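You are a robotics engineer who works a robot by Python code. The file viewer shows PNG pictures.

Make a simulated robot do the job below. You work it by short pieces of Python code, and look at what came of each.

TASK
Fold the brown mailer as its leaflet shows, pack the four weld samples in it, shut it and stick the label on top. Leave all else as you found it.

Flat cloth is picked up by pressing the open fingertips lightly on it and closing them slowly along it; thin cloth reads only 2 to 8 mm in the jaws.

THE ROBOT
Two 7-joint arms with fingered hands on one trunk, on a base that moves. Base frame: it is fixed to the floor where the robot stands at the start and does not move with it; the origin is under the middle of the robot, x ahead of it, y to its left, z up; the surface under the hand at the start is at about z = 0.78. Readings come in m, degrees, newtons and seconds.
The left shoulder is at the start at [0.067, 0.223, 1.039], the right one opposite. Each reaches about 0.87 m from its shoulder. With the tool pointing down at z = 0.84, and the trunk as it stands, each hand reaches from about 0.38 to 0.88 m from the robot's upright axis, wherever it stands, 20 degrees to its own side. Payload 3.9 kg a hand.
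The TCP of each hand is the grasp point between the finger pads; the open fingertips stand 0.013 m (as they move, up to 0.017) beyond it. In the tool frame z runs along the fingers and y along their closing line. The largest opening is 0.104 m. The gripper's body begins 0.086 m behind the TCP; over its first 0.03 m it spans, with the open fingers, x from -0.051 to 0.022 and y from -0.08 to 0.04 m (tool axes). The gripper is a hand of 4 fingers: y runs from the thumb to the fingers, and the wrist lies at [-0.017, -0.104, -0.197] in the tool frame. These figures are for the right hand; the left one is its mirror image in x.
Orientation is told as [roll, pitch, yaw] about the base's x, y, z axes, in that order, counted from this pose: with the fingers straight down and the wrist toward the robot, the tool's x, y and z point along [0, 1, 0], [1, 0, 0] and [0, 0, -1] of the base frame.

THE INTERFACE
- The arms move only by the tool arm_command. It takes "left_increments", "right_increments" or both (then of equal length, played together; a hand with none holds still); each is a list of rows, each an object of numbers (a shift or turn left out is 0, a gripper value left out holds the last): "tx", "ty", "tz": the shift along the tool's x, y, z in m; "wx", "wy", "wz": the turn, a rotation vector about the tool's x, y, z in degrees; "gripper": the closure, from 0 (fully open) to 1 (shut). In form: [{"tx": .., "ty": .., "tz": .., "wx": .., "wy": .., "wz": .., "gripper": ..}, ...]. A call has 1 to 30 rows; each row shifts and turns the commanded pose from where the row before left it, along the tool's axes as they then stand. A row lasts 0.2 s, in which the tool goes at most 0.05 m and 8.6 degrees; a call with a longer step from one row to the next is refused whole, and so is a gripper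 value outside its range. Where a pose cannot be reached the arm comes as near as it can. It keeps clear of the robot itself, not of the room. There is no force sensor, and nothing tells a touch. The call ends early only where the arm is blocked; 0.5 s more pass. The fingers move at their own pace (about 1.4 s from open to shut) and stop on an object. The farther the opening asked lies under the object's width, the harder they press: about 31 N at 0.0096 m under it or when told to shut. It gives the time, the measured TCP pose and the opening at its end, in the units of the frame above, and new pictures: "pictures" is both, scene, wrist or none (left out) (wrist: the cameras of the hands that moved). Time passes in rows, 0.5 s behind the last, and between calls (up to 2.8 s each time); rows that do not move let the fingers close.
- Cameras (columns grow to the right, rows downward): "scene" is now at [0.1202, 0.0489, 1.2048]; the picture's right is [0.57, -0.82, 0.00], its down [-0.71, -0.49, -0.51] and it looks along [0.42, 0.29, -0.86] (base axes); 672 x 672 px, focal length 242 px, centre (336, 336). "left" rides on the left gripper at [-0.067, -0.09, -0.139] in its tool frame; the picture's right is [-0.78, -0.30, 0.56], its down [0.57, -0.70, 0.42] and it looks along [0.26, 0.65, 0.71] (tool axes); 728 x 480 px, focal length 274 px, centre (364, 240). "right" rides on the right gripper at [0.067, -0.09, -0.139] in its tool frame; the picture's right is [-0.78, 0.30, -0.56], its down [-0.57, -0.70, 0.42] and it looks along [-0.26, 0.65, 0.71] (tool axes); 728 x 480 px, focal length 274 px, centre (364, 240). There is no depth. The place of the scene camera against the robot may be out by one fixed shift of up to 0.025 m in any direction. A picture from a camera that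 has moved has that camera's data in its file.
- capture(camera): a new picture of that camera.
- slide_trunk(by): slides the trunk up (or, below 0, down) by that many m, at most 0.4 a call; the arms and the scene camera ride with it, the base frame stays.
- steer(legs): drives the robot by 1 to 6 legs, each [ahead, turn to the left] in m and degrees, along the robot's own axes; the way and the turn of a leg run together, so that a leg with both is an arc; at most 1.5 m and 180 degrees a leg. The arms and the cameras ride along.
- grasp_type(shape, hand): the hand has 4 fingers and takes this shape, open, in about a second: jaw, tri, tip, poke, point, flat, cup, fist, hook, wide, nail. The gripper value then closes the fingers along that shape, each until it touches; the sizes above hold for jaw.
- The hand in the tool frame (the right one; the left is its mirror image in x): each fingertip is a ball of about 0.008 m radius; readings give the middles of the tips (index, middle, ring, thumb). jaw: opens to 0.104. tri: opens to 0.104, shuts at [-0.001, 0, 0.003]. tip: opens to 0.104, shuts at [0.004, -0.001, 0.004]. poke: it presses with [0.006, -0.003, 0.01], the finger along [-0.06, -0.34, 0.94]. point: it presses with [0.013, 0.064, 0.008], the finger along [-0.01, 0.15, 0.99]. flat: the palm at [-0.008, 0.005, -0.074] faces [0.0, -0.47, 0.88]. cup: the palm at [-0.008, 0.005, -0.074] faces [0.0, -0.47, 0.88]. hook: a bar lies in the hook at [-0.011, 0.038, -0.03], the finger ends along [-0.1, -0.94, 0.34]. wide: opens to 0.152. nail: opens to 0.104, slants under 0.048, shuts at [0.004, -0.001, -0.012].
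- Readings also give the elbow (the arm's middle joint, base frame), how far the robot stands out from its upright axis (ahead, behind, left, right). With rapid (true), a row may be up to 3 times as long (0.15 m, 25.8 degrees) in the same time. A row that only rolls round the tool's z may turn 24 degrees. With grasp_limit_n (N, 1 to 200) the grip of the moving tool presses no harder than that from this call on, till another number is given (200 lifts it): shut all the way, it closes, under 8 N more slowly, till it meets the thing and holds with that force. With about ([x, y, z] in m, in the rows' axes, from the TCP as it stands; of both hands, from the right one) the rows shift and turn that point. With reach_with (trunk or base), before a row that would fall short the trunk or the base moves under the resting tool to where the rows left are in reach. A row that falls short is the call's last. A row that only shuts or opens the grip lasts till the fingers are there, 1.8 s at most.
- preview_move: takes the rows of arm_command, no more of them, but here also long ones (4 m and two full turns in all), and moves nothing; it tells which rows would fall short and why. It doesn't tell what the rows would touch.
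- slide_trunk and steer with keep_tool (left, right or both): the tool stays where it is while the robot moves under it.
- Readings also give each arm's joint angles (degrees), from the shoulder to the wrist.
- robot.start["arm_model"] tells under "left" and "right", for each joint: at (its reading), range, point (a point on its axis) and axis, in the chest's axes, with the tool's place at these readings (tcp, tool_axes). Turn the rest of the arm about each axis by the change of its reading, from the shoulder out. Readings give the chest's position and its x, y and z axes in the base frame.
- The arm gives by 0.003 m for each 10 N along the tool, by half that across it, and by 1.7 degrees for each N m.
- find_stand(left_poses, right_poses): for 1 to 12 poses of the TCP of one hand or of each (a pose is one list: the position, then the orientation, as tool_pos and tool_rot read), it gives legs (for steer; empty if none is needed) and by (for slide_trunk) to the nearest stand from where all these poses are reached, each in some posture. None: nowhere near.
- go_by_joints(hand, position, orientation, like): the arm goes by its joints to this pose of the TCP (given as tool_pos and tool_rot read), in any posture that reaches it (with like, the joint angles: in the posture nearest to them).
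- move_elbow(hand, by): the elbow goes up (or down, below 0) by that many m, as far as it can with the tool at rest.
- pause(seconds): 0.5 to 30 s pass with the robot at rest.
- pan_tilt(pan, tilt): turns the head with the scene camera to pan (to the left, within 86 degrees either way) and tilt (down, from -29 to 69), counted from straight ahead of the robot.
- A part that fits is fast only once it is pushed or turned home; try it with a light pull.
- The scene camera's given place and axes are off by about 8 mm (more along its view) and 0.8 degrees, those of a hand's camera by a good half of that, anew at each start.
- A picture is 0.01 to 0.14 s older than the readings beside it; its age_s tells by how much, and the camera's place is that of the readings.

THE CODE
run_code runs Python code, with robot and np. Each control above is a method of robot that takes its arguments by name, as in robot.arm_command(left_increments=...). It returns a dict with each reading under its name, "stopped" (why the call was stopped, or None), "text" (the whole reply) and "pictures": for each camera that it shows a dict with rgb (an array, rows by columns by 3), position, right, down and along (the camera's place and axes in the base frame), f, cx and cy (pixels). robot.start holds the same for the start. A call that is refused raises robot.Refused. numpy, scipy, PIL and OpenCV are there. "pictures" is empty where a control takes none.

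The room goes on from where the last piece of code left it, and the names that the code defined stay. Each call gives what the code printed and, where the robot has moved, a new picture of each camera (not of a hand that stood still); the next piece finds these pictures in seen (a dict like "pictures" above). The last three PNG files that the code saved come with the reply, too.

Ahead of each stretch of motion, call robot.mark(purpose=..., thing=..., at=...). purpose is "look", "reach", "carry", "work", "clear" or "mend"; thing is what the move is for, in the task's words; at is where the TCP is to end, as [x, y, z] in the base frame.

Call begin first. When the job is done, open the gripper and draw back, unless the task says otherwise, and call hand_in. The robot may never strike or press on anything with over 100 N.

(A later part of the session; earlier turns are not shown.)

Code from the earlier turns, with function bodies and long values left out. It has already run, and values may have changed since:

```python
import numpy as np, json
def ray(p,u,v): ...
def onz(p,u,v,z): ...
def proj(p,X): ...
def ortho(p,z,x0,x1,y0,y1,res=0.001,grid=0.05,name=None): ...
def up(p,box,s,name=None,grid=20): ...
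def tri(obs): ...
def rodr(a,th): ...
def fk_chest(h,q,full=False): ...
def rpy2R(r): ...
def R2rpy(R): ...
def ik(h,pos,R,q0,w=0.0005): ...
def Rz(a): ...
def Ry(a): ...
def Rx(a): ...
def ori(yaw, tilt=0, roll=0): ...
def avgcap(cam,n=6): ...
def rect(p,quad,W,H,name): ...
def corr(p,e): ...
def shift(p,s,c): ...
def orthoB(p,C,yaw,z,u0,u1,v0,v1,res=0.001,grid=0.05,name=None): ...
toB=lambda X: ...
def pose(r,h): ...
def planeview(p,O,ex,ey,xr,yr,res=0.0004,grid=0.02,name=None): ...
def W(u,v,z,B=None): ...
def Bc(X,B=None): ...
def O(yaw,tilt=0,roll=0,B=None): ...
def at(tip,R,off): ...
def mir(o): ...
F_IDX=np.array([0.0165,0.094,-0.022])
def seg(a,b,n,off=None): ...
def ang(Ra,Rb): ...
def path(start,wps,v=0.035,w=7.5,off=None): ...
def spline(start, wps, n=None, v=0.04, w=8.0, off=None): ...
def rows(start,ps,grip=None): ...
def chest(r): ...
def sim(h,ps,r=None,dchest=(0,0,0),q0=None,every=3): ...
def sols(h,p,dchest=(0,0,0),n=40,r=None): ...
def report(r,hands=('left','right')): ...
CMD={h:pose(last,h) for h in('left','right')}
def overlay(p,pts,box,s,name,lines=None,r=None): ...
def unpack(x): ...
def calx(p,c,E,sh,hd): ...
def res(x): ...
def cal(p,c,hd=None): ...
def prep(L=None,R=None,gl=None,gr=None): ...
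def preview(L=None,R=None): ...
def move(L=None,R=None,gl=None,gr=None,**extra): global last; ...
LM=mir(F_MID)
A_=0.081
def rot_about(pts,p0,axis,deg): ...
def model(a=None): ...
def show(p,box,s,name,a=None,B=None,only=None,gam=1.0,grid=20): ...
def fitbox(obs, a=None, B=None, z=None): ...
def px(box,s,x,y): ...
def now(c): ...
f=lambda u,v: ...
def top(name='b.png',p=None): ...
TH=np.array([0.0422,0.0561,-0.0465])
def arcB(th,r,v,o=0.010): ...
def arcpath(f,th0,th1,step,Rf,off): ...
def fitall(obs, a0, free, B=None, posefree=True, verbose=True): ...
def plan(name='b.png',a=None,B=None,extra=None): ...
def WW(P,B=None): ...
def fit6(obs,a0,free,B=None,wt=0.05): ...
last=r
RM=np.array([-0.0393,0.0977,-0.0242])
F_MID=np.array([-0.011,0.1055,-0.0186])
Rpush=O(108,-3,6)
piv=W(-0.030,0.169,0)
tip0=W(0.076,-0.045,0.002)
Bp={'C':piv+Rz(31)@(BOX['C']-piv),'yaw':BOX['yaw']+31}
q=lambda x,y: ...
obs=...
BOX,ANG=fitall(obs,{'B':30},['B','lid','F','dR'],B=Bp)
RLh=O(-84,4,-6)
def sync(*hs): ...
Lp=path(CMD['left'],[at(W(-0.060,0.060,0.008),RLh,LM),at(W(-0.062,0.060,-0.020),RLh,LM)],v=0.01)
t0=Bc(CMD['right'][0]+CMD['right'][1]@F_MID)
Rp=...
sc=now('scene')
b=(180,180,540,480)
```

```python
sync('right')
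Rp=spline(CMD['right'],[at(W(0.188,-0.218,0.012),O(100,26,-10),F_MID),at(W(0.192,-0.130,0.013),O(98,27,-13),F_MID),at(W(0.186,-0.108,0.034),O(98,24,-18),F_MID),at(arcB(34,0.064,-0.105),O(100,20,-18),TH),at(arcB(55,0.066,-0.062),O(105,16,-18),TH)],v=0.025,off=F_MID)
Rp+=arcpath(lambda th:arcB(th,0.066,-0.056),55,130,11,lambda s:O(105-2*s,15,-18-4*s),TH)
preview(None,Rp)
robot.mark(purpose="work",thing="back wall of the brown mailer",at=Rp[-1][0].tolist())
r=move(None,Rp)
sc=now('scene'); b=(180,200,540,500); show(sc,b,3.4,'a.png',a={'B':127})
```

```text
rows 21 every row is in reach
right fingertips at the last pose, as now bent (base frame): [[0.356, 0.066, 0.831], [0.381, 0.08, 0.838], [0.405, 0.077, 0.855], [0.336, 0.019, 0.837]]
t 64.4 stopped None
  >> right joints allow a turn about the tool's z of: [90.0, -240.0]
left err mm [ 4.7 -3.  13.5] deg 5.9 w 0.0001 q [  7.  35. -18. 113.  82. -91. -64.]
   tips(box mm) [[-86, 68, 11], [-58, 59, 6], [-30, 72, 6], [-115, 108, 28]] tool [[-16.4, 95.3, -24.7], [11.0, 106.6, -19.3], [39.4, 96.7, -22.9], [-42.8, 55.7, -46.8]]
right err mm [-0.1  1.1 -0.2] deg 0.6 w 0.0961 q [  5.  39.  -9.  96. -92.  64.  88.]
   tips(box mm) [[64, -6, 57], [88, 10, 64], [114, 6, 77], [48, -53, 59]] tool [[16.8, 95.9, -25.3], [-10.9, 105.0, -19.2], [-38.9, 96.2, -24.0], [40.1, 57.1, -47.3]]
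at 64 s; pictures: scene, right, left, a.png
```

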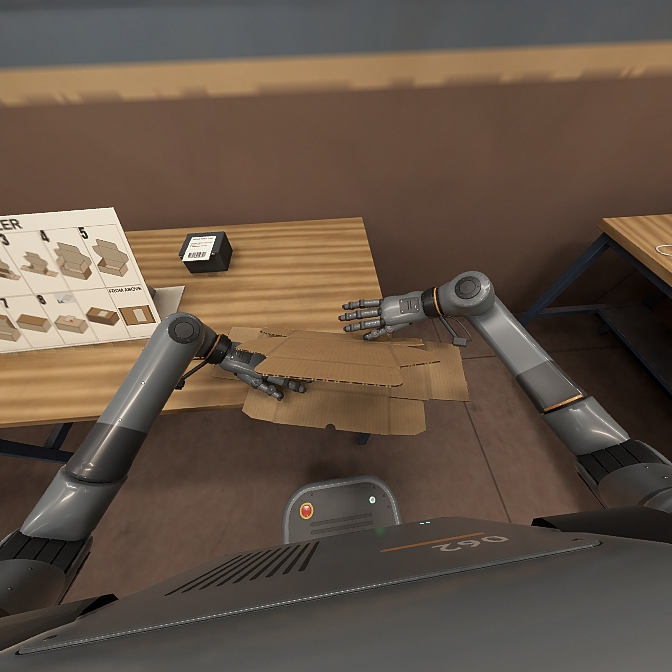

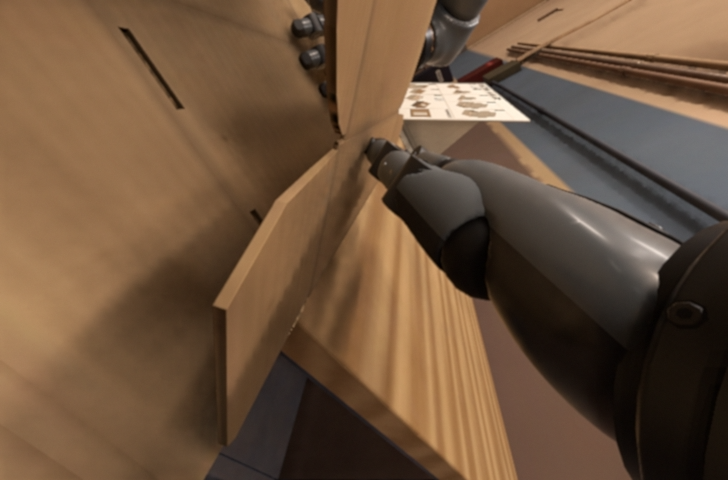

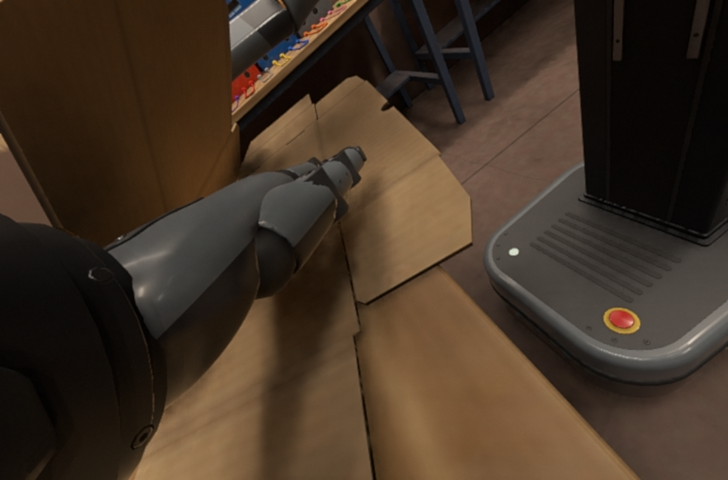

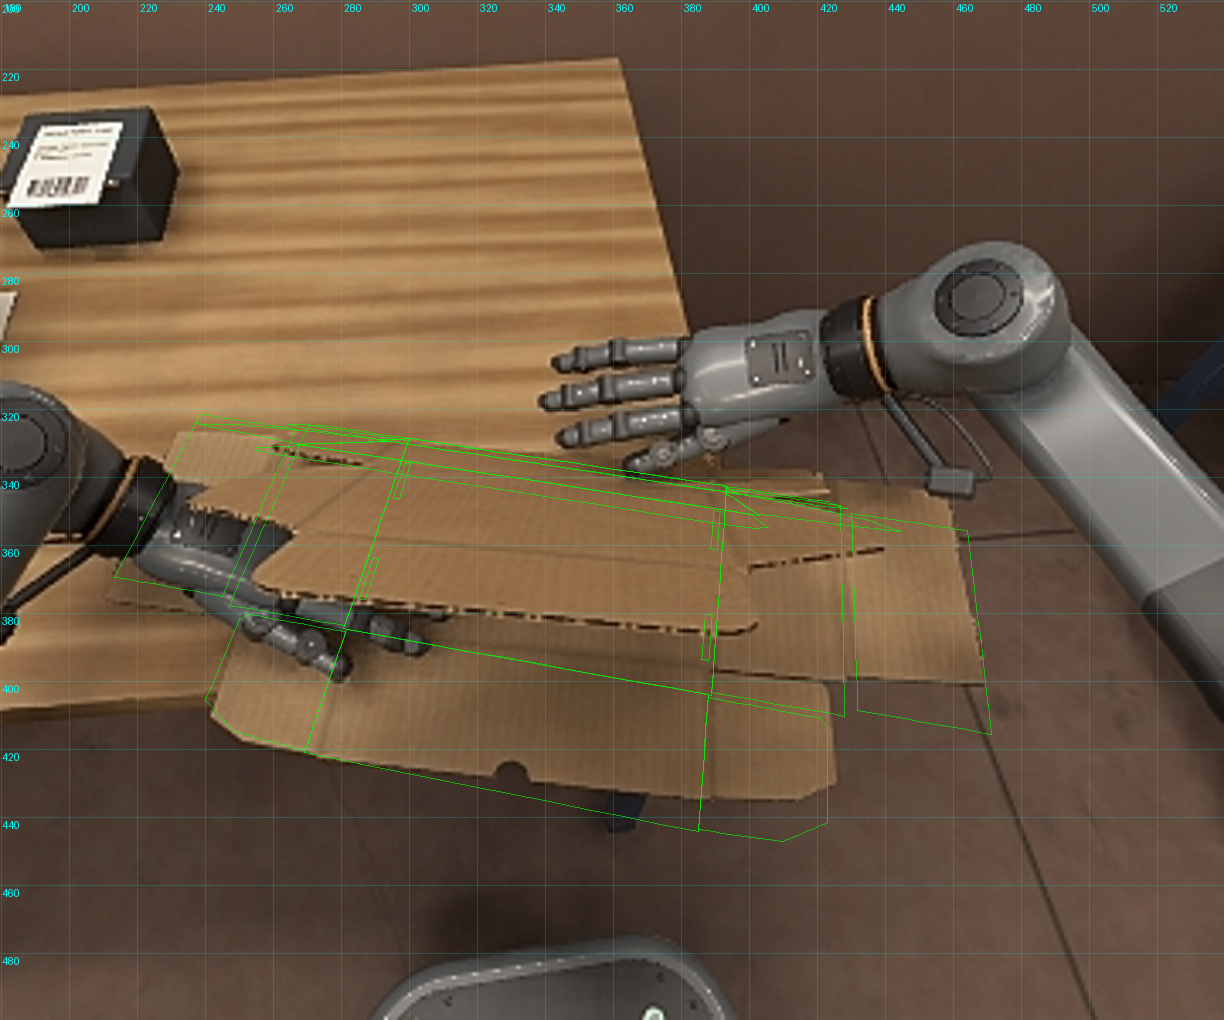

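```python
q=lambda x,y:px(b,3.4,x,y); pr=now('right'); pl=now('left')
obs=[(sc,q(712,669),'F',0),(sc,q(985,686),'IR',1),(sc,q(948,493),'IR',2),(sc,q(210,714),'eFL',3),(sc,q(836,783),'eFR',3),(sc,q(105,598),'IL',1),(sc,q(178,432),'IL',2),
(sc,q(884,549),'dR',5),(sc,q(173,503),'dL',5),(pr,(151,68),'sRF',None),(pr,(214,307),'eBR',3),(pr,(218,443),'eBR',2),(pl,(472,243),'eFL',3),(pl,(366,303),'eFL',2)]
BOX,ANG=fitall(obs,{'B':130},['B','lid','F','dR','eBR'])
report(last)
Rp=spline(CMD['right'],[at(arcB(140,0.066,-0.058),O(100,15,-22),TH),at(arcB(153,0.066,-0.058),O(100,15,-24),TH),at(arcB(165,0.066,-0.058),O(100,15,-26),TH)],v=0.012,off=TH)
for p in Rp: print(np.round(Bc(p[0]+np.array([F_IDX,TH,[.067,-.09,-.139]])@p[1].T)*1000).tolist())
robot.mark(purpose="work",thing="back wall of the brown mailer",at=Rp[-1][0].tolist())
r=move(None,Rp)
sc=now('scene'); b=(180,220,540,520); show(sc,b,3.4,'a.png',a={'B':163})
```

```text
box in B0 [-0.0757 -0.0961  0.    ] -14.98 {'B': np.float64(136.7), 'lid': np.float64(0.9), 'F': np.float64(4.5), 'dR': np.float64(-7.4), 'eBR': np.float64(-1.8)} res [-0.6  0.9 -0.1  0.9 -0.7  0.7 -1.3 -0.1  0.6  0.4 -0.4  0.4  0.2 -0.5
 -0.2 -0.   3.4 -0.1 -1.3  0.3 -0.7  1.8  0.4 -0.7  0.6 -0.8  2.4  4.9]
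t 64.4 stopped None
  >> right joints allow a turn about the tool's z of: [90.0, -240.0]
left err mm [ 4.4 -3.4 13.5] deg 5.9 w 0.0001 q [  7.  35. -18. 113.  82. -91. -64.]
   tips(box mm) [[-86, 69, 11], [-59, 57, 6], [-31, 68, 6], [-112, 111, 28]] tool [[-16.4, 95.3, -24.7], [11.0, 106.6, -19.3], [39.4, 96.7, -22.9], [-42.8, 55.7, -46.8]]
right err mm [-0.1  1.1 -0.2] deg 0.6 w 0.0961 q [  5.  39.  -9.  96. -92.  64.  88.]
   tips(box mm) [[57, -16, 57], [82, -2, 64], [109, -8, 77], [38, -63, 59]] tool [[16.8, 95.9, -25.3], [-10.9, 105.0, -19.2], [-38.9, 96.2, -24.0], [40.1, 57.1, -47.3]]
[[58.0, -11.0, 48.0], [37.0, -58.0, 51.0], [23.0, -228.0, 90.0]]
[[53.0, -11.0, 41.0], [31.0, -58.0, 43.0], [18.0, -228.0, 81.0]]
[[46.0, -11.0, 34.0], [25.0, -58.0, 36.0], [10.0, -228.0, 72.0]]
[[41.0, -11.0, 26.0], [20.0, -58.0, 27.0], [4.0, -228.0, 62.0]]
t 65.7 stopped None
  >> right joints allow a turn about the tool's z of: [90.0, -250.0]
left err mm [ 4.5 -3.4 14.3] deg 5.9 w 0.0001 q [  7.  35. -18. 113.  82. -91. -64.]
   tips(box mm) [[-86, 69, 12], [-59, 58, 5], [-31, 69, 6], [-112, 111, 29]] tool [[-16.4, 95.3, -24.7], [10.6, 105.4, -17.8], [39.0, 96.3, -21.9], [-42.8, 55.7, -46.8]]
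right err mm [-0.4 -1.4 11. ] deg 3.1 w 0.0 q [  2.  36.  -9.  95. -92.  63.  81.]
   tips(box mm) [[41, -13, 45], [66, 2, 53], [91, -4, 66], [33, -55, 49]] tool [[16.8, 95.9, -25.3], [-10.9, 105.0, -19.2], [-38.9, 96.2, -24.0], [28.1, 59.9, -47.2]]
at 66 s; pictures: scene, right, a.png
```

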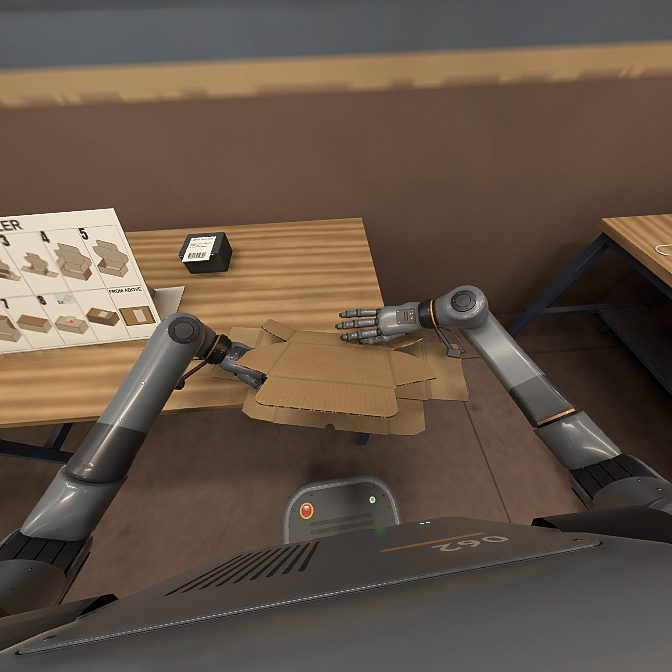

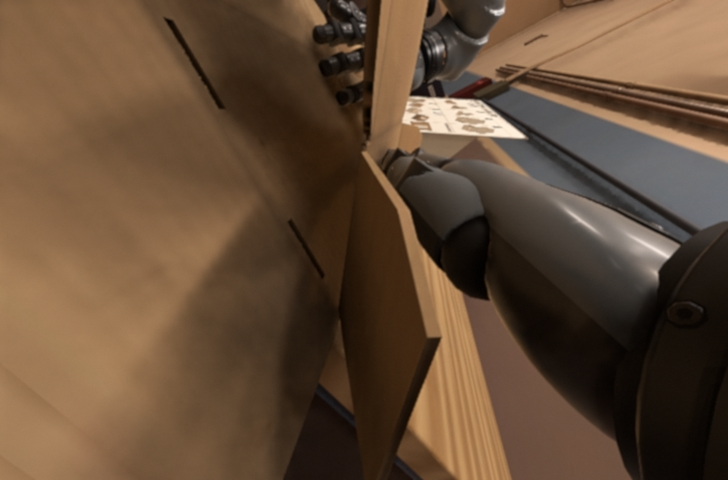

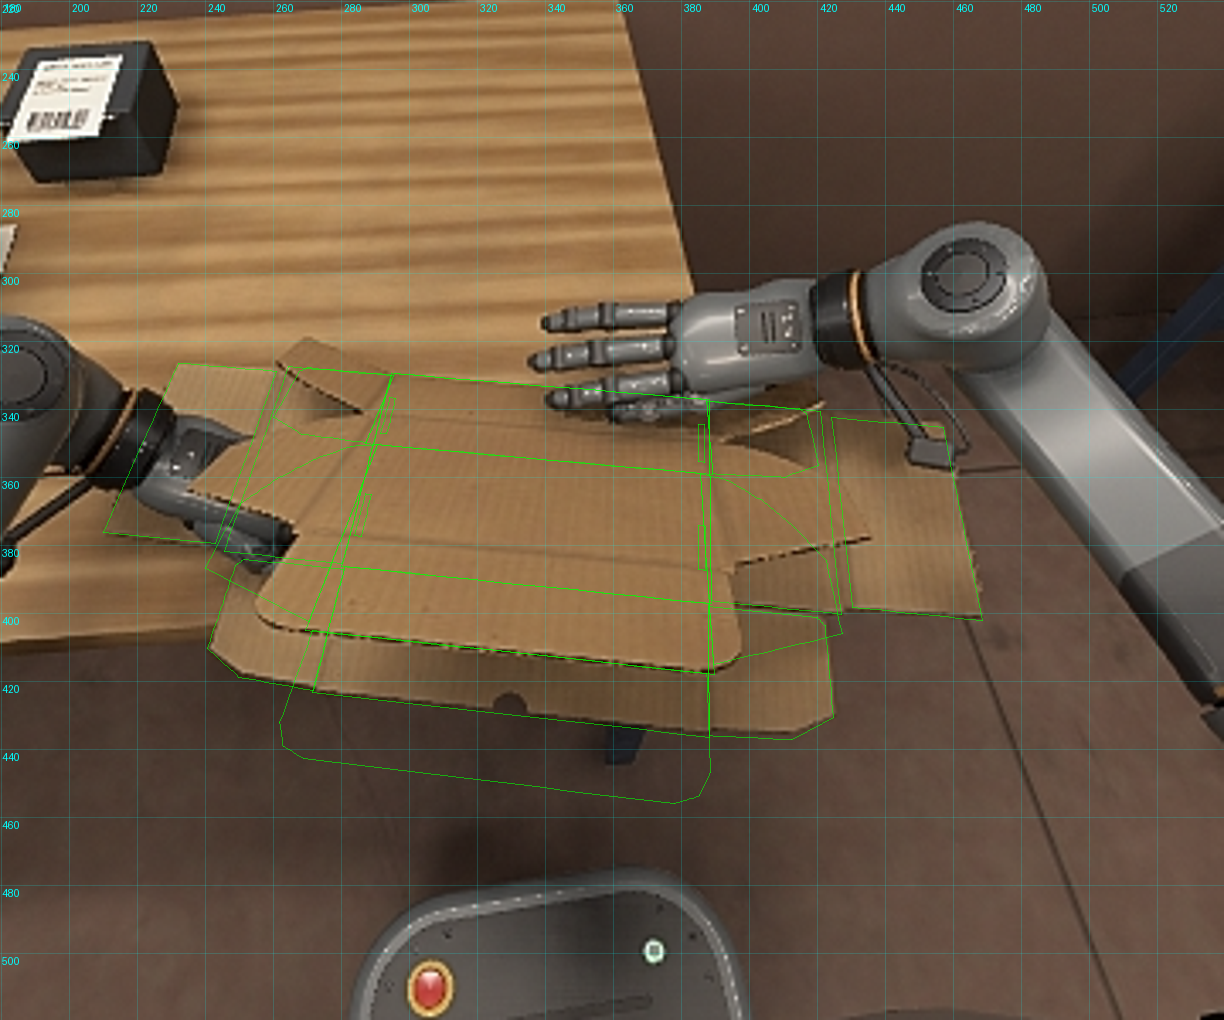

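```python
q=lambda x,y:px(b,3.4,x,y); pr=now('right')
obs=[(sc,q(985,620),'IR',1),(sc,q(210,648),'eFL',3),(sc,q(833,716),'eFR',3),(sc,q(104,532),'IL',1),(sc,q(178,364),'IL',2),
(sc,q(872,538),'dR',5),(sc,q(186,490),'dL',5),(sc,q(736,572),'lid',1),(pr,(194,63),'sRF',None),(pr,(306,249),'sRB',None),(pr,(426,338),'eBR',3),(sc,q(275,362),'eBL',3),(sc,q(308,337),'eBL',2)]
_,A=fitall(obs,{'B':145},['B','lid','dR','dL','eBR','eBL'])
Rp=spline(CMD['right'],[at(arcB(140,0.066,-0.058),O(100,15,-22),TH)]+[at(arcB(t,0.066,-0.058),O(100,15,-18),TH) for t in(120,100,80,62)],v=0.014,off=TH)
robot.mark(purpose="work",thing="back wall of the brown mailer",at=Rp[-1][0].tolist())
r=move(None,Rp)
sc=now('scene'); b=(180,160,540,480); show(sc,b,3.4,'a.png',a={'B':70})
```

```text
box in B0 [-0.0765 -0.0969  0.    ] -14.97 {'B': np.float64(145.9), 'lid': np.float64(-0.8), 'dR': np.float64(-5.5), 'dL': np.float64(2.3), 'eBR': np.float64(-21.8), 'eBL': np.float64(-21.3)} res [-0.3  0.4 -0.3  0.5  0.6  0.9  0.1  0.3  0.3 -0.   0.1  0.   0.9 -0.1
  0.5  0.1  0.3  1.7 -2.1 -1.2 -0.  -0.   0.3 -0.3 -0.9  0.1]
t 68.2 stopped None
  >> right joints allow a turn about the tool's z of: [90.0, -360.0]
left err mm [ 2.9 -3.7 13.9] deg 5.7 w 0.0001 q [  7.  35. -18. 113.  82. -91. -64.]
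   tips(box mm) [[-88, 69, 11], [-61, 58, 7], [-34, 67, 7], [-114, 111, 29]] tool [[-16.4, 94.7, -24.3], [10.5, 106.0, -20.4], [38.4, 97.3, -23.9], [-42.8, 55.7, -46.8]]
right err mm [-1.3 -0.1 -1.9] deg 0.5 w 0.0 q [ 22.  35. -13.  71. -90.  70.  81.]
   tips(box mm) [[139, -10, 49], [164, 5, 54], [191, 0, 65], [120, -58, 53]] tool [[16.8, 95.9, -25.3], [-10.9, 105.0, -19.2], [-38.9, 96.2, -24.0], [41.9, 56.4, -47.6]]
at 68 s; pictures: scene, right, a.png
```

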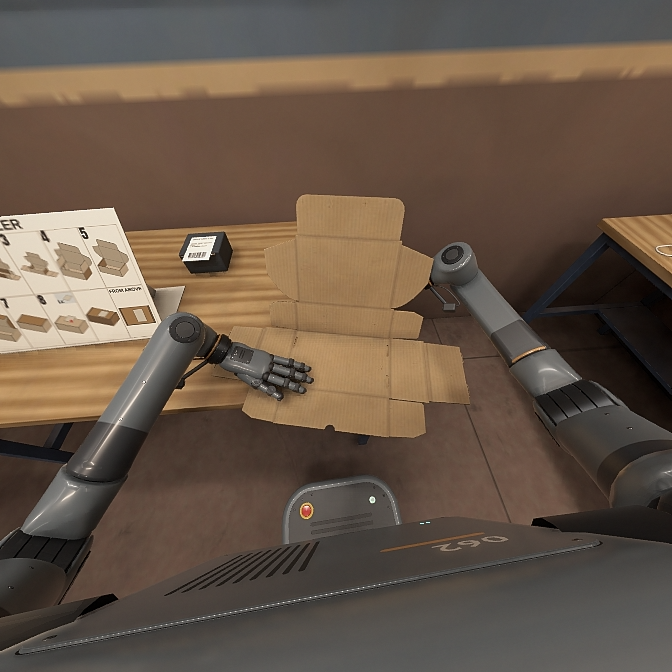

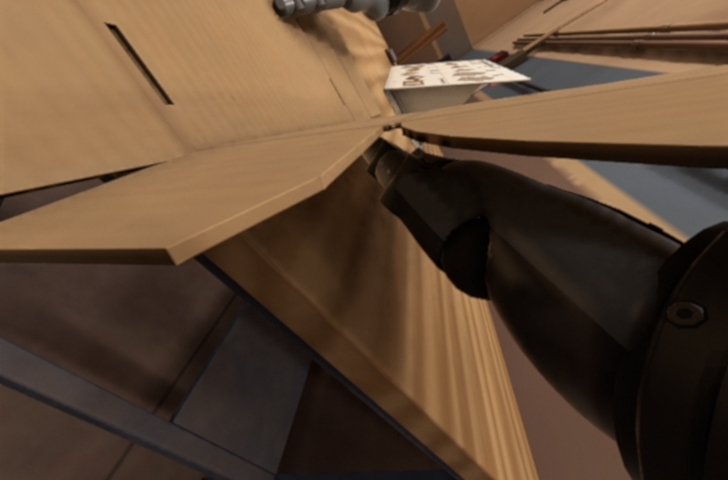

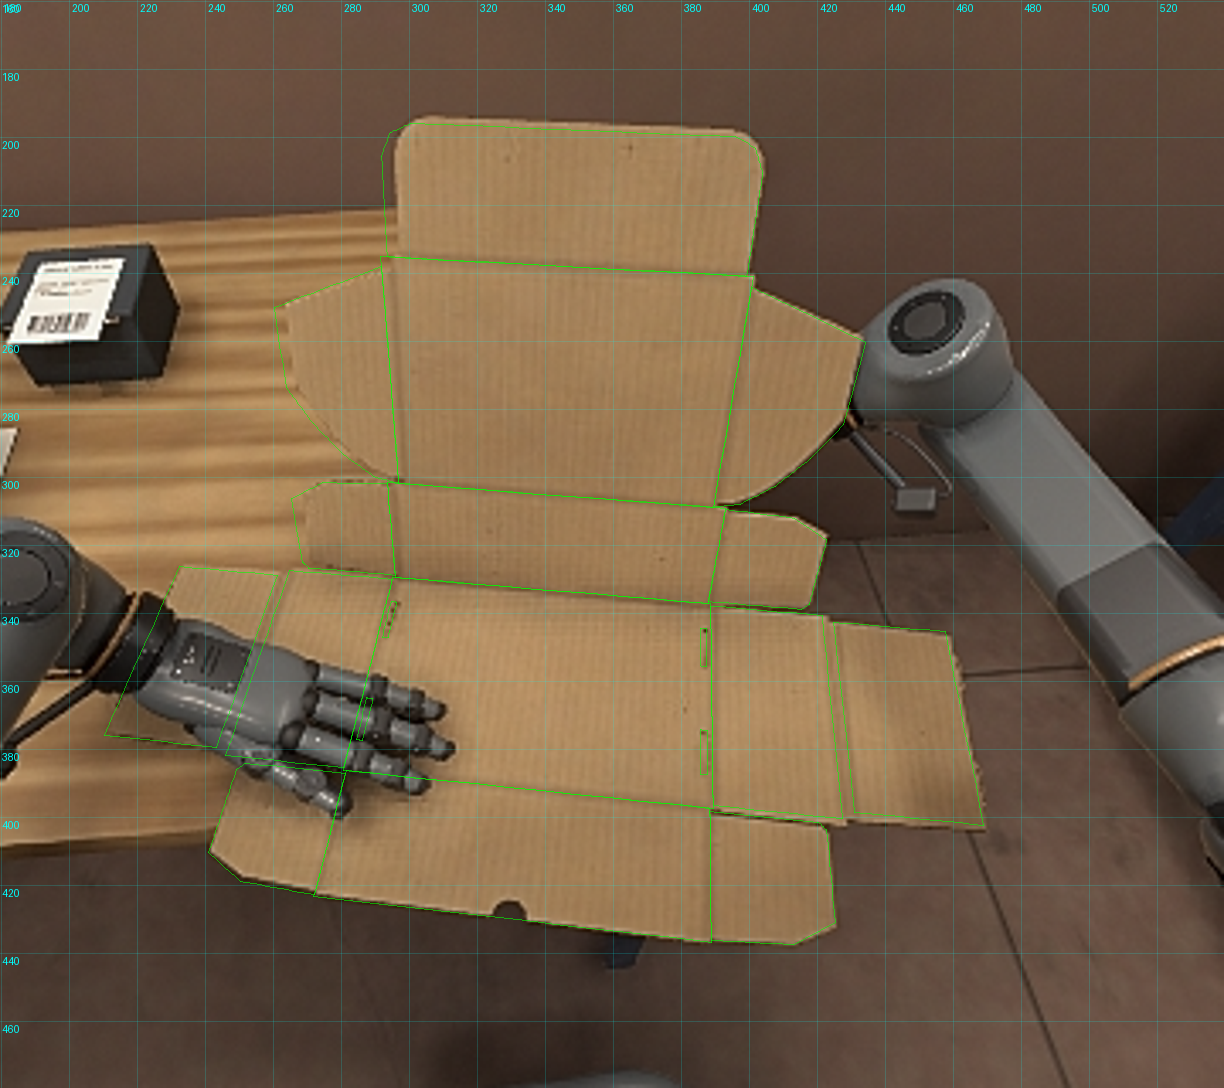

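```python
q=lambda x,y:px(b,3.4,x,y); pr=now('right')
obs=[(sc,q(985,829),'IR',1),(sc,q(947,633),'IR',2),(sc,q(210,850),'eFL',3),(sc,q(835,926),'eFR',3),(sc,q(104,735),'IL',1),(sc,q(180,565),'IL',2),(sc,q(710,811),'F',0),
(sc,q(862,339),'dR',5),(sc,q(284,307),'dL',5),(sc,q(753,276),'lid',1),(sc,q(392,256),'lid',2),(pr,(141,63),'sRB',None),(pr,(167,250),'eBR',3),(pr,(322,177),'eBR',4),(sc,q(826,537),'eBR',3),(sc,q(297,499),'eBL',3)]
BOX,ANG=fitall(obs,{'B':65},['B','lid','dR','dL','eBR','eBL'])
report(last)
show(pr,(200,40,600,260),3.2,'a.png',gam=0.6,grid=0)
```

```text
box in B0 [-0.0781 -0.0957  0.    ] -16.34 {'B': np.float64(65.6), 'lid': np.float64(2.2), 'dR': np.float64(-11.0), 'dL': np.float64(7.7), 'eBR': np.float64(-7.8), 'eBL': np.float64(6.1)} res [-0.2  3.1  0.9  2.9 -1.4 -0.4 -1.2  2.4  0.3 -1.6  1.1 -0.8 -0.8  1.4
  0.1 -0.1 -0.4 -0.4  1.8  0.4  0.4 -1.  -3.  -3.5 -1.3 -0.1  9.3 -0.3
  0.3  0.4 -0.5 -0.3]
t 68.2 stopped None
  >> right joints allow a turn about the tool's z of: [90.0, -360.0]
left err mm [ 3.  -3.6 13.9] deg 5.7 w 0.0001 q [  7.  35. -18. 113.  82. -91. -64.]
   tips(box mm) [[-87, 67, 11], [-60, 56, 7], [-33, 67, 7], [-114, 108, 29]] tool [[-16.4, 94.7, -24.3], [10.5, 106.0, -20.4], [38.4, 97.3, -23.9], [-42.8, 55.7, -46.8]]
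right err mm [-1.2 -0.1 -1.9] deg 0.5 w 0.0 q [ 22.  35. -13.  71. -90.  70.  81.]
   tips(box mm) [[141, -6, 49], [166, 9, 54], [194, 5, 65], [123, -55, 53]] tool [[16.8, 95.9, -25.3], [-10.9, 105.0, -19.2], [-38.9, 96.2, -24.0], [41.9, 56.4, -47.6]]
at 68 s; pictures: a.png
```

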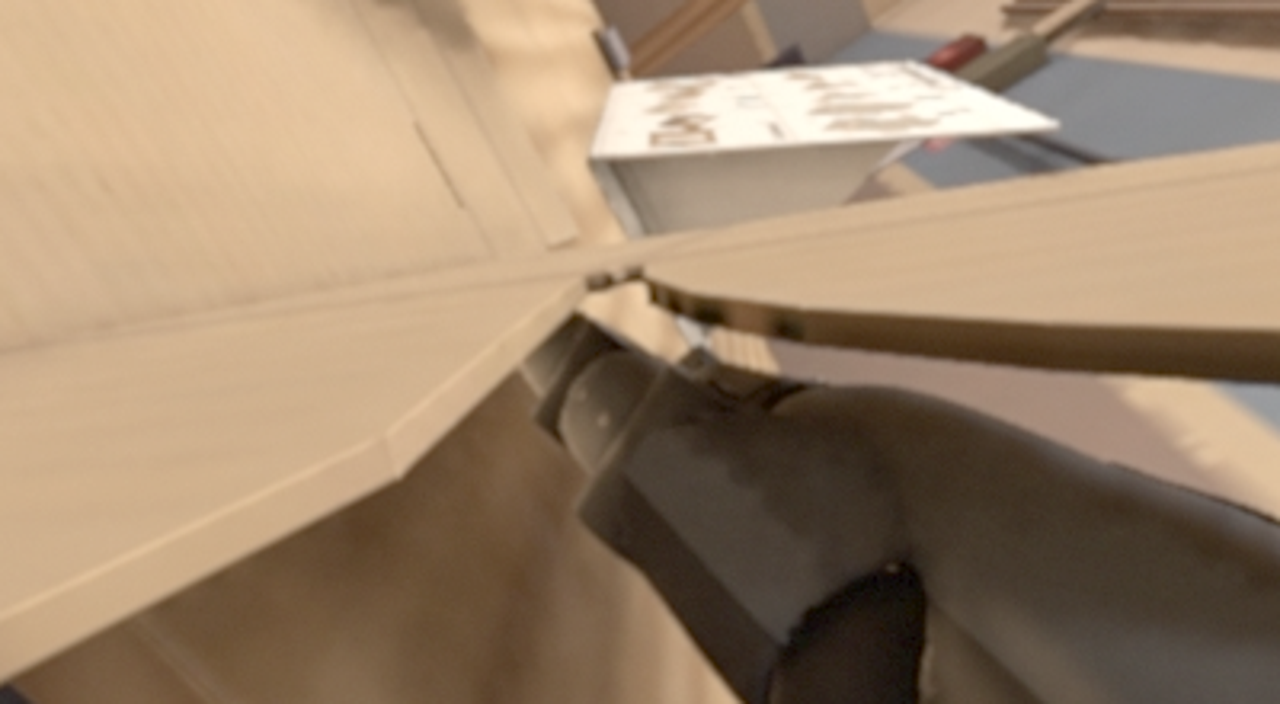

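```python
BOX,ANG=fitall(obs[:11]+obs[14:],{'B':65},['B','lid'])
sync('right')
RG=np.array([-0.039,0.097,-0.024])
Rp=spline(CMD['right'],[at(arcB(46,0.068,-0.075),O(100,18,-16),TH),at(W(0.135,-0.20,0.036),O(100,18,-12),TH),at(W(0.165,-0.245,0.045),O(98,16,-6),F_MID),at(W(0.0,-0.25,0.06),O(94,16,0),F_MID),at(W(-0.15,-0.235,0.04),O(90,24,0),RG),at(W(-0.155,-0.222,-0.018),O(90,28,0),RG),at(W(-0.148,-0.17,-0.026),O(90,28,0),RG),at(W(-0.146,-0.04,-0.024),O(88,28,0),RG)],v=0.04,off=F_MID)
t0=Bc(CMD['left'][0]+CMD['left'][1]@LM); print(t0)
RLb=O(-91,0,-3)
Lp=[CMD['left']]*7+path(CMD['left'],[at(W(t0[0],t0[1],0.022),CMD['left'][1],LM)],v=0.015)
Lp+=spline(Lp[-1],[at(W(t0[0]+0.015,t0[1]-0.004,0.03),CMD['left'][1],LM),at(W(0.036,0.025,0.026),RLb,LM),at(W(0.040,0.02,0.008),RLb,LM)],off=LM)
Lp+=path(Lp[-1],[at(W(0.038,0.02,-0.018),RLb,LM)],v=0.01)
preview(Lp,Rp); sim('right',Rp)
```

```text
box in B0 [-0.077  -0.0965  0.    ] -15.23 {'B': np.float64(63.0), 'lid': np.float64(6.0)} res [ 0.1  0.   0.   0.5 -0.4  0.9  0.2  0.1  0.3  0.2  0.1  0.5  0.1 -0.1
  0.4  0.2 -0.3 -1.   0.3 -0.6 -1.  -0.8  0.2  0.1  0.  -1.3]
[-0.06217648  0.05944685 -0.02      ]
rows 23 every row is in reach
left fingertips at the last pose, as now bent (base frame): [[0.307, 0.111, 0.771], [0.334, 0.1, 0.765], [0.362, 0.109, 0.768], [0.283, 0.15, 0.795]]
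right fingertips at the last pose, as now bent (base frame): [[0.096, 0.038, 0.757], [0.124, 0.048, 0.756], [0.152, 0.038, 0.756], [0.07, -0.008, 0.757]]
right 0 [ 24.  34. -11.  62. -86.  75.  74.] 0.0 0.0 elbow [-0.13 -0.38  0.15] wrist [ 0.2  -0.28  0.15]
right 3 [ 22.  42.  -6.  54. -81.  85.  67.] 0.0 0.0 elbow [-0.13 -0.41  0.17] wrist [ 0.21 -0.39  0.14]
right 6 [ 18.  51.  -3.  49. -78.  94.  66.] 0.0 0.0 elbow [-0.15 -0.45  0.2 ] wrist [ 0.19 -0.5   0.16]
right 9 [-10.  53.  10.  80. -73.  90.  78.] 0.0 0.0 elbow [-0.26 -0.5   0.19] wrist [ 0.08 -0.5   0.17]
right 12 [-34.  46.  20. 100. -72.  88.  79.] 0.0 0.0 elbow [-0.38 -0.5   0.19] wrist [-0.04 -0.5   0.16]
right 15 [-54.  34.  21. 111. -73.  86.  69.] 0.0 0.0 elbow [-0.48 -0.46  0.22] wrist [-0.15 -0.49  0.13]
right 18 [-48.  26.  10. 101. -78.  82.  60.] 0.0 0.0 elbow [-0.48 -0.43  0.18] wrist [-0.17 -0.45  0.03]
right 21 [-47.  19.  -2. 110. -89.  71.  69.] 0.0 0.0 elbow [-0.49 -0.39  0.16] wrist [-0.17 -0.34  0.03]
right 22 [-46.  17.  -6. 111. -94.  67.  72.] 0.0 0.0 elbow [-0.49 -0.38  0.15] wrist [-0.18 -0.3   0.03]
at 68 s; pictures: scene
```

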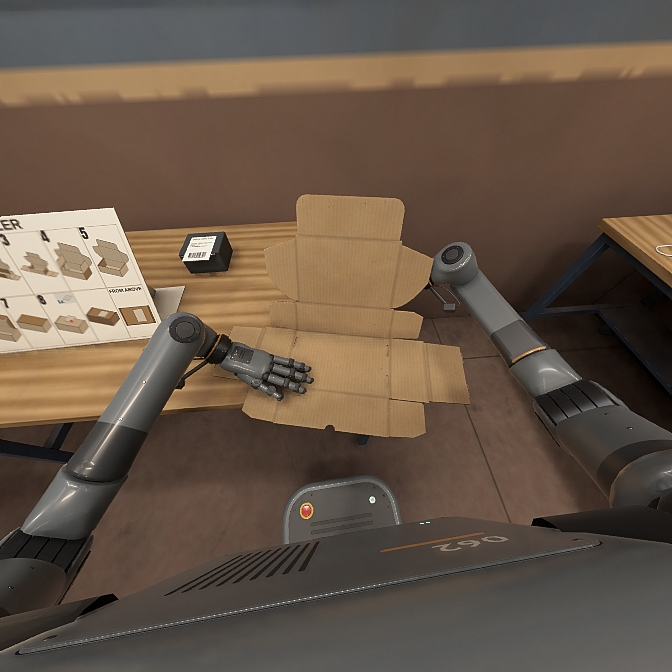

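```python
Rp=spline(CMD['right'],[at(arcB(46,0.068,-0.075),O(100,18,-16),TH),at(W(0.135,-0.20,0.036),O(100,18,-12),TH),at(W(0.165,-0.245,0.045),O(98,16,-6),F_MID),at(W(0.0,-0.25,0.06),O(94,16,0),F_MID),at(W(-0.15,-0.238,0.04),O(90,24,0),RG),at(W(-0.155,-0.225,-0.022),O(90,28,0),RG),at(W(-0.148,-0.17,-0.033),O(90,28,0),RG),at(W(-0.146,-0.045,-0.032),O(88,28,0),RG)],v=0.04,off=F_MID)
robot.mark(purpose="reach",thing="front wall of the brown mailer",at=Rp[-1][0].tolist())
r=move(Lp,Rp)
sc=now('scene'); b=(180,160,540,480); show(sc,b,3.4,'a.png',a={'B':55})
```

```text
t 74.1 stopped None
  >> left joints allow a turn about the tool's z of: [140.0, -140.0]
  >> right joints allow a turn about the tool's z of: [70.0, -260.0]
left err mm [ 1.8 -4.8 11.1] deg 4.9 w 0.0961 q [ 27.  27. -28.  95.  77. -90. -64.]
   tips(box mm) [[12, 29, 8], [38, 15, 6], [68, 25, 7], [-13, 70, 29]] tool [[-16.0, 94.3, -23.4], [10.3, 107.0, -21.3], [39.2, 96.3, -24.0], [-42.8, 55.7, -46.8]]
right err mm [-1.8  1.5 -1.2] deg 0.3 w 0.0 q [-46.  18.  -6. 110. -92.  66.  70.]
   tips(box mm) [[-204, -43, -33], [-175, -33, -33], [-148, -44, -33], [-230, -87, -32]] tool [[17.3, 95.9, -24.3], [-11.1, 105.3, -19.7], [-38.9, 96.2, -24.0], [41.9, 56.4, -47.6]]
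at 74 s; pictures: scene, right, left, a.png
```

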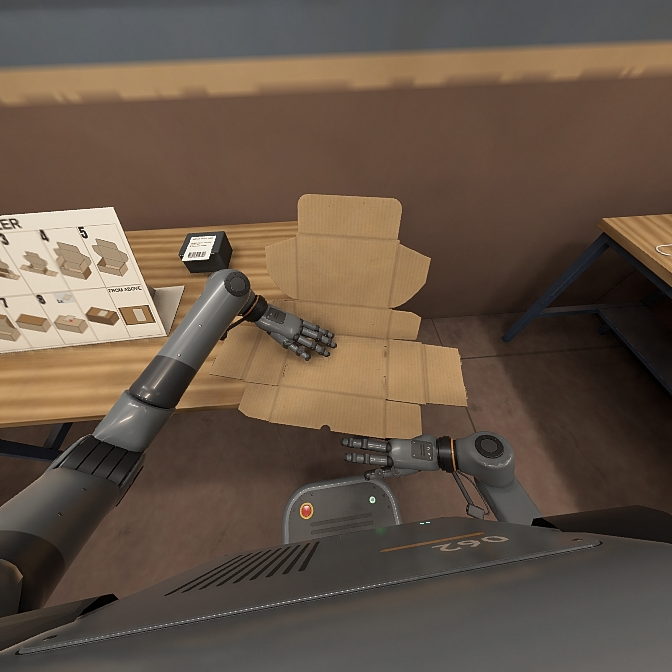

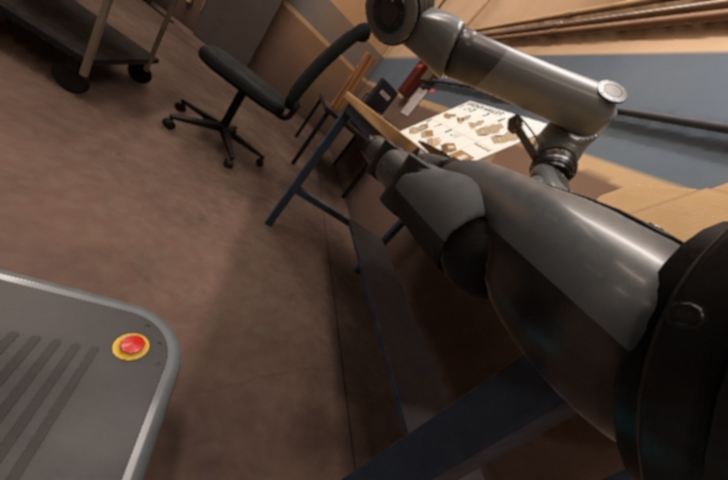

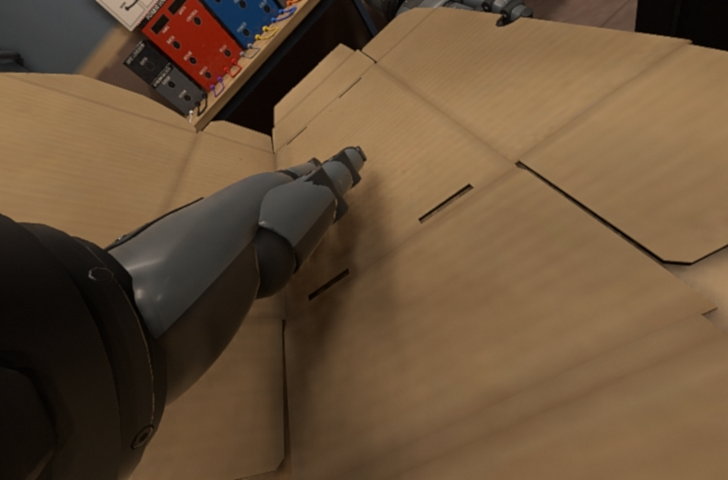

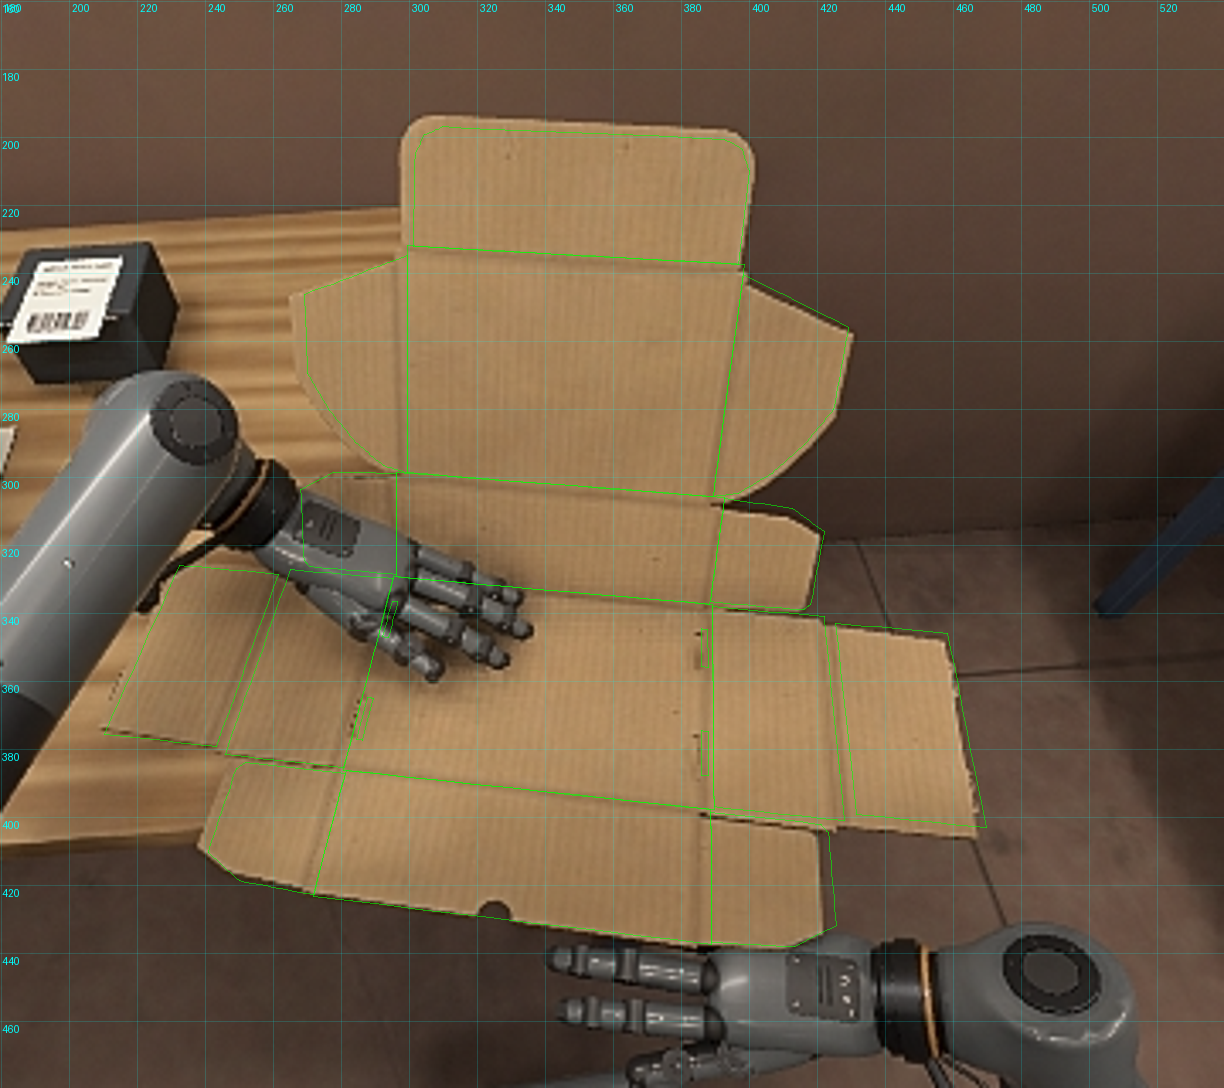

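```python
q=lambda x,y:px(b,3.4,x,y)
obs=[(sc,q(976,836),'IR',1),(sc,q(945,641),'IR',2),(sc,q(197,845),'eFL',3),(sc,q(823,933),'eFR',3),(sc,q(100,729),'IL',1),(sc,q(699,814),'F',0),(sc,q(338,768),'F',3),
(sc,q(852,334),'dR',5),(sc,q(289,297),'dL',5),(sc,q(745,272),'lid',1),(sc,q(821,536),'eBR',3),(sc,q(710,504),'lid',0)]
BOX,ANG=fitall(obs,{'B':60},['B','lid'])
def arcF(th,r,v,o=0.010):
    t=np.radians(th); return W(-A_-r*np.cos(t)-o*np.sin(t),v,r*np.sin(t)-o*np.cos(t))
sync('right')
Rp=path(CMD['right'],[at(arcF(0,0.064,-0.04),O(86,28,0),RG)],v=0.02,off=RG)
Rp+=arcpath(lambda th:arcF(th,0.064,-0.036),0,66,11,lambda s:O(86-4*s,28-12*s,6*s),RG)
Rp+=arcpath(lambda th:arcF(th,0.064,-0.036),66,143,11,lambda s:O(82,16-4*s,6+10*s),RG)
preview(None,Rp)
robot.mark(purpose="work",thing="front wall of the brown mailer",at=Rp[-1][0].tolist())
r=move(None,Rp)
sc=now('scene'); b=(180,240,540,500); show(sc,b,3.6,'a.png',a={'B':60,'F':140})
```

```text
box in B0 [-0.0769 -0.0907  0.    ] -16.24 {'B': np.float64(58.0), 'lid': np.float64(5.8)} res [ 0.3  0.2 -0.5 -0.2 -0.   0.7  0.  -0.3 -0.9 -0.1  0.3 -0.2 -0.5  0.1
  0.6  0.5  0.2 -0.6  0.5 -0.7 -0.   0.5 -0.3 -0.8]
rows 15 every row is in reach
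right fingertips at the last pose, as now bent (base frame): [[0.208, 0.056, 0.843], [0.236, 0.062, 0.833], [0.262, 0.049, 0.827], [0.183, 0.015, 0.863]]
t 77.6 stopped None
  >> right joints allow a turn about the tool's z of: [60.0, -260.0]
left err mm [ 2.3 -4.8 12.2] deg 5.1 w 0.0 q [ 27.  27. -28.  95.  77. -89. -64.]
   tips(box mm) [[14, 23, 10], [41, 11, 6], [69, 21, 7], [-12, 64, 30]] tool [[-16.4, 94.8, -24.2], [11.1, 106.1, -20.4], [39.2, 96.6, -22.4], [-42.8, 55.7, -46.8]]
right err mm [-0.5  0.9  1.9] deg 1.1 w 0.0 q [ -22.   25.    1.  122. -106.   83.  127.]
   tips(box mm) [[-92, -29, 65], [-64, -22, 55], [-38, -34, 49], [-117, -70, 85]] tool [[17.3, 95.9, -24.3], [-11.1, 105.3, -19.7], [-39.2, 97.1, -23.3], [41.9, 56.4, -47.6]]
at 78 s; pictures: scene, right, left, a.png
```

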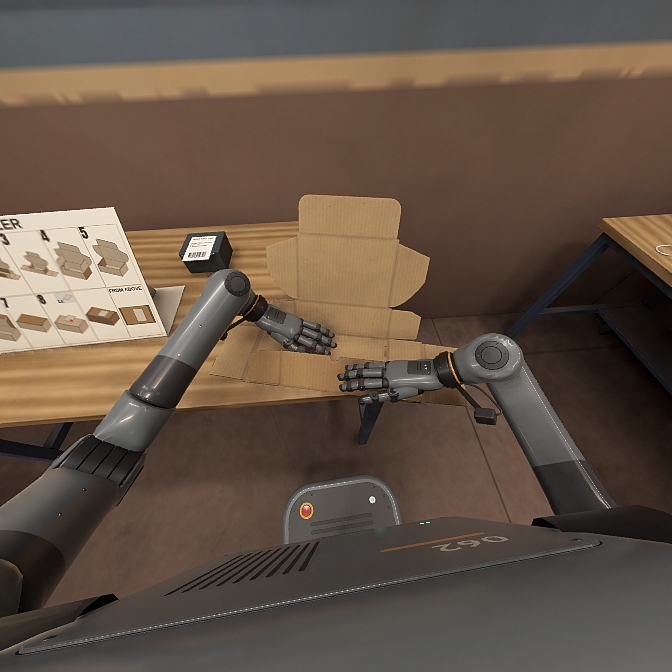

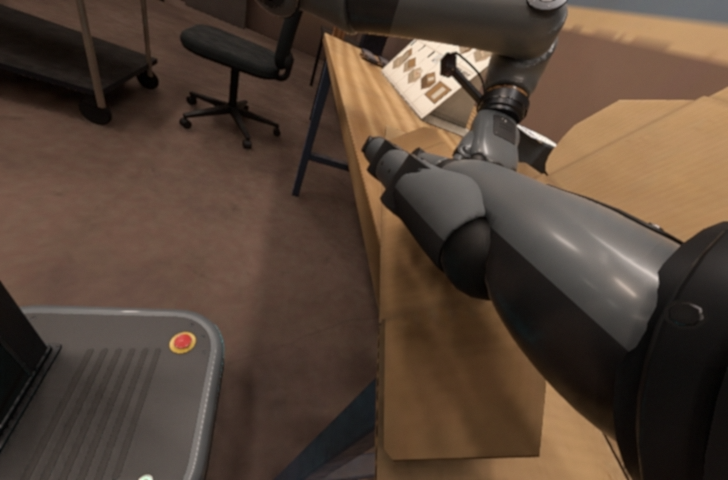

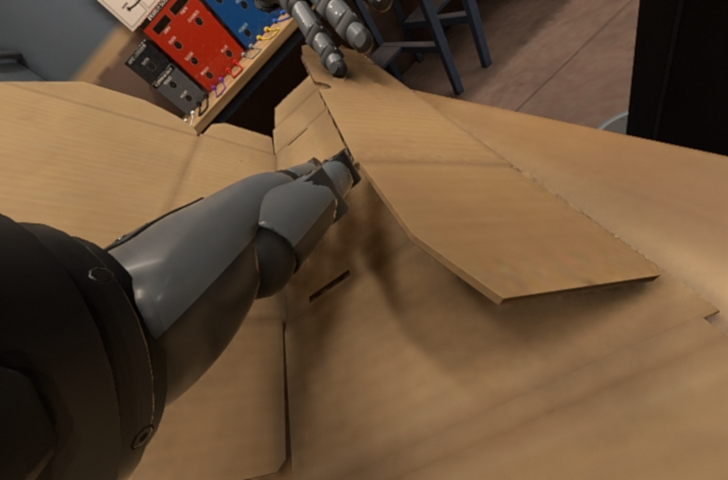

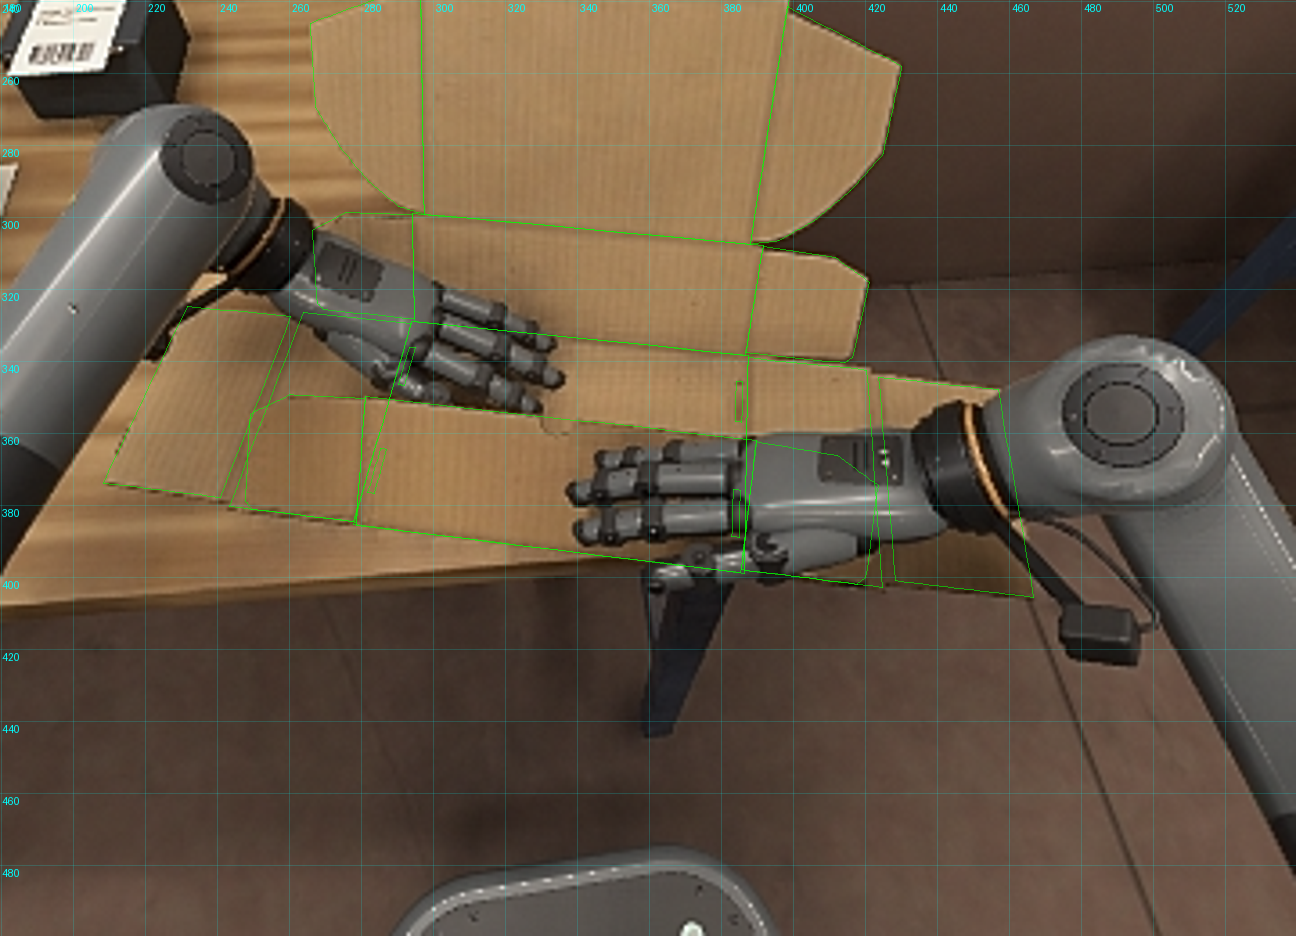

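```python
Rp=[at(arcF(148,0.064,-0.036),O(82,12,16),RG)]
robot.mark(purpose="work",thing="front wall of the brown mailer",at=Rp[-1][0].tolist())
r=move(None,Rp)
sc0=now('scene')
r=robot.pause(seconds=8); last=r; report(r,('right',))
Rp=arcpath(lambda th:arcF(th,0.066,-0.036-(148-th)*0.0003),148,52,12,lambda s:O(82,12+4*s,16-12*s),RG)
r=move(None,Rp)
sc=now('scene'); b=(180,240,540,500); show(sc,b,3.6,'a.png',a={'B':60,'F':70}); show(sc0,b,3.6,'b.png',a={'B':60,'F':145})
```

```text
t 78.3 stopped None
  >> right joints allow a turn about the tool's z of: [60.0, -270.0]
left err mm [ 2.3 -5.2 12.4] deg 5.1 w 0.0 q [ 27.  27. -28.  95.  77. -89. -64.]
   tips(box mm) [[14, 23, 10], [41, 11, 7], [69, 20, 7], [-12, 64, 30]] tool [[-16.4, 94.8, -24.2], [11.1, 106.1, -20.4], [39.3, 96.9, -22.9], [-42.8, 55.7, -46.8]]
right err mm [-0.5  0.4  1.6] deg 1.4 w 0.0 q [ -22.   25.    1.  121. -106.   83.  126.]
   tips(box mm) [[-88, -30, 61], [-61, -23, 51], [-32, -34, 54], [-113, -71, 81]] tool [[17.3, 95.9, -24.3], [-11.1, 105.3, -19.7], [-39.0, 100.2, -32.3], [41.9, 56.4, -47.6]]
t 86.3 stopped None
right err mm [0.7 1.3 4.3] deg 2.0 w 0.0 q [ -22.   25.    1.  121. -105.   82.  126.]
   tips(box mm) [[-87, -30, 65], [-59, -23, 55], [-33, -35, 49], [-112, -71, 84]] tool [[17.3, 95.9, -24.3], [-11.1, 105.3, -19.7], [-39.3, 96.6, -23.2], [41.9, 56.4, -47.6]]
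t 88.7 stopped None
  >> right joints allow a turn about the tool's z of: [30.0, -210.0]
left err mm [ 3.1 -4.6 13. ] deg 5.2 w 0.0 q [ 27.  27. -28.  95.  77. -89. -64.]
   tips(box mm) [[14, 23, 11], [41, 11, 7], [69, 21, 9], [-11, 64, 31]] tool [[-16.4, 94.8, -24.2], [10.6, 106.7, -19.6], [38.7, 96.8, -23.6], [-42.8, 55.7, -46.8]]
right err mm [ 1.7 -0.6  0. ] deg 0.2 w 0.0 q [ -52.   22.    2.  134. -105.   69.  101.]
   tips(box mm) [[-184, -59, 50], [-154, -52, 46], [-129, -66, 41], [-213, -99, 63]] tool [[17.3, 95.9, -24.3], [-11.1, 105.3, -19.7], [-38.2, 94.5, -19.8], [41.9, 56.4, -47.6]]
at 89 s; pictures: scene, right, a.png, b.png
```

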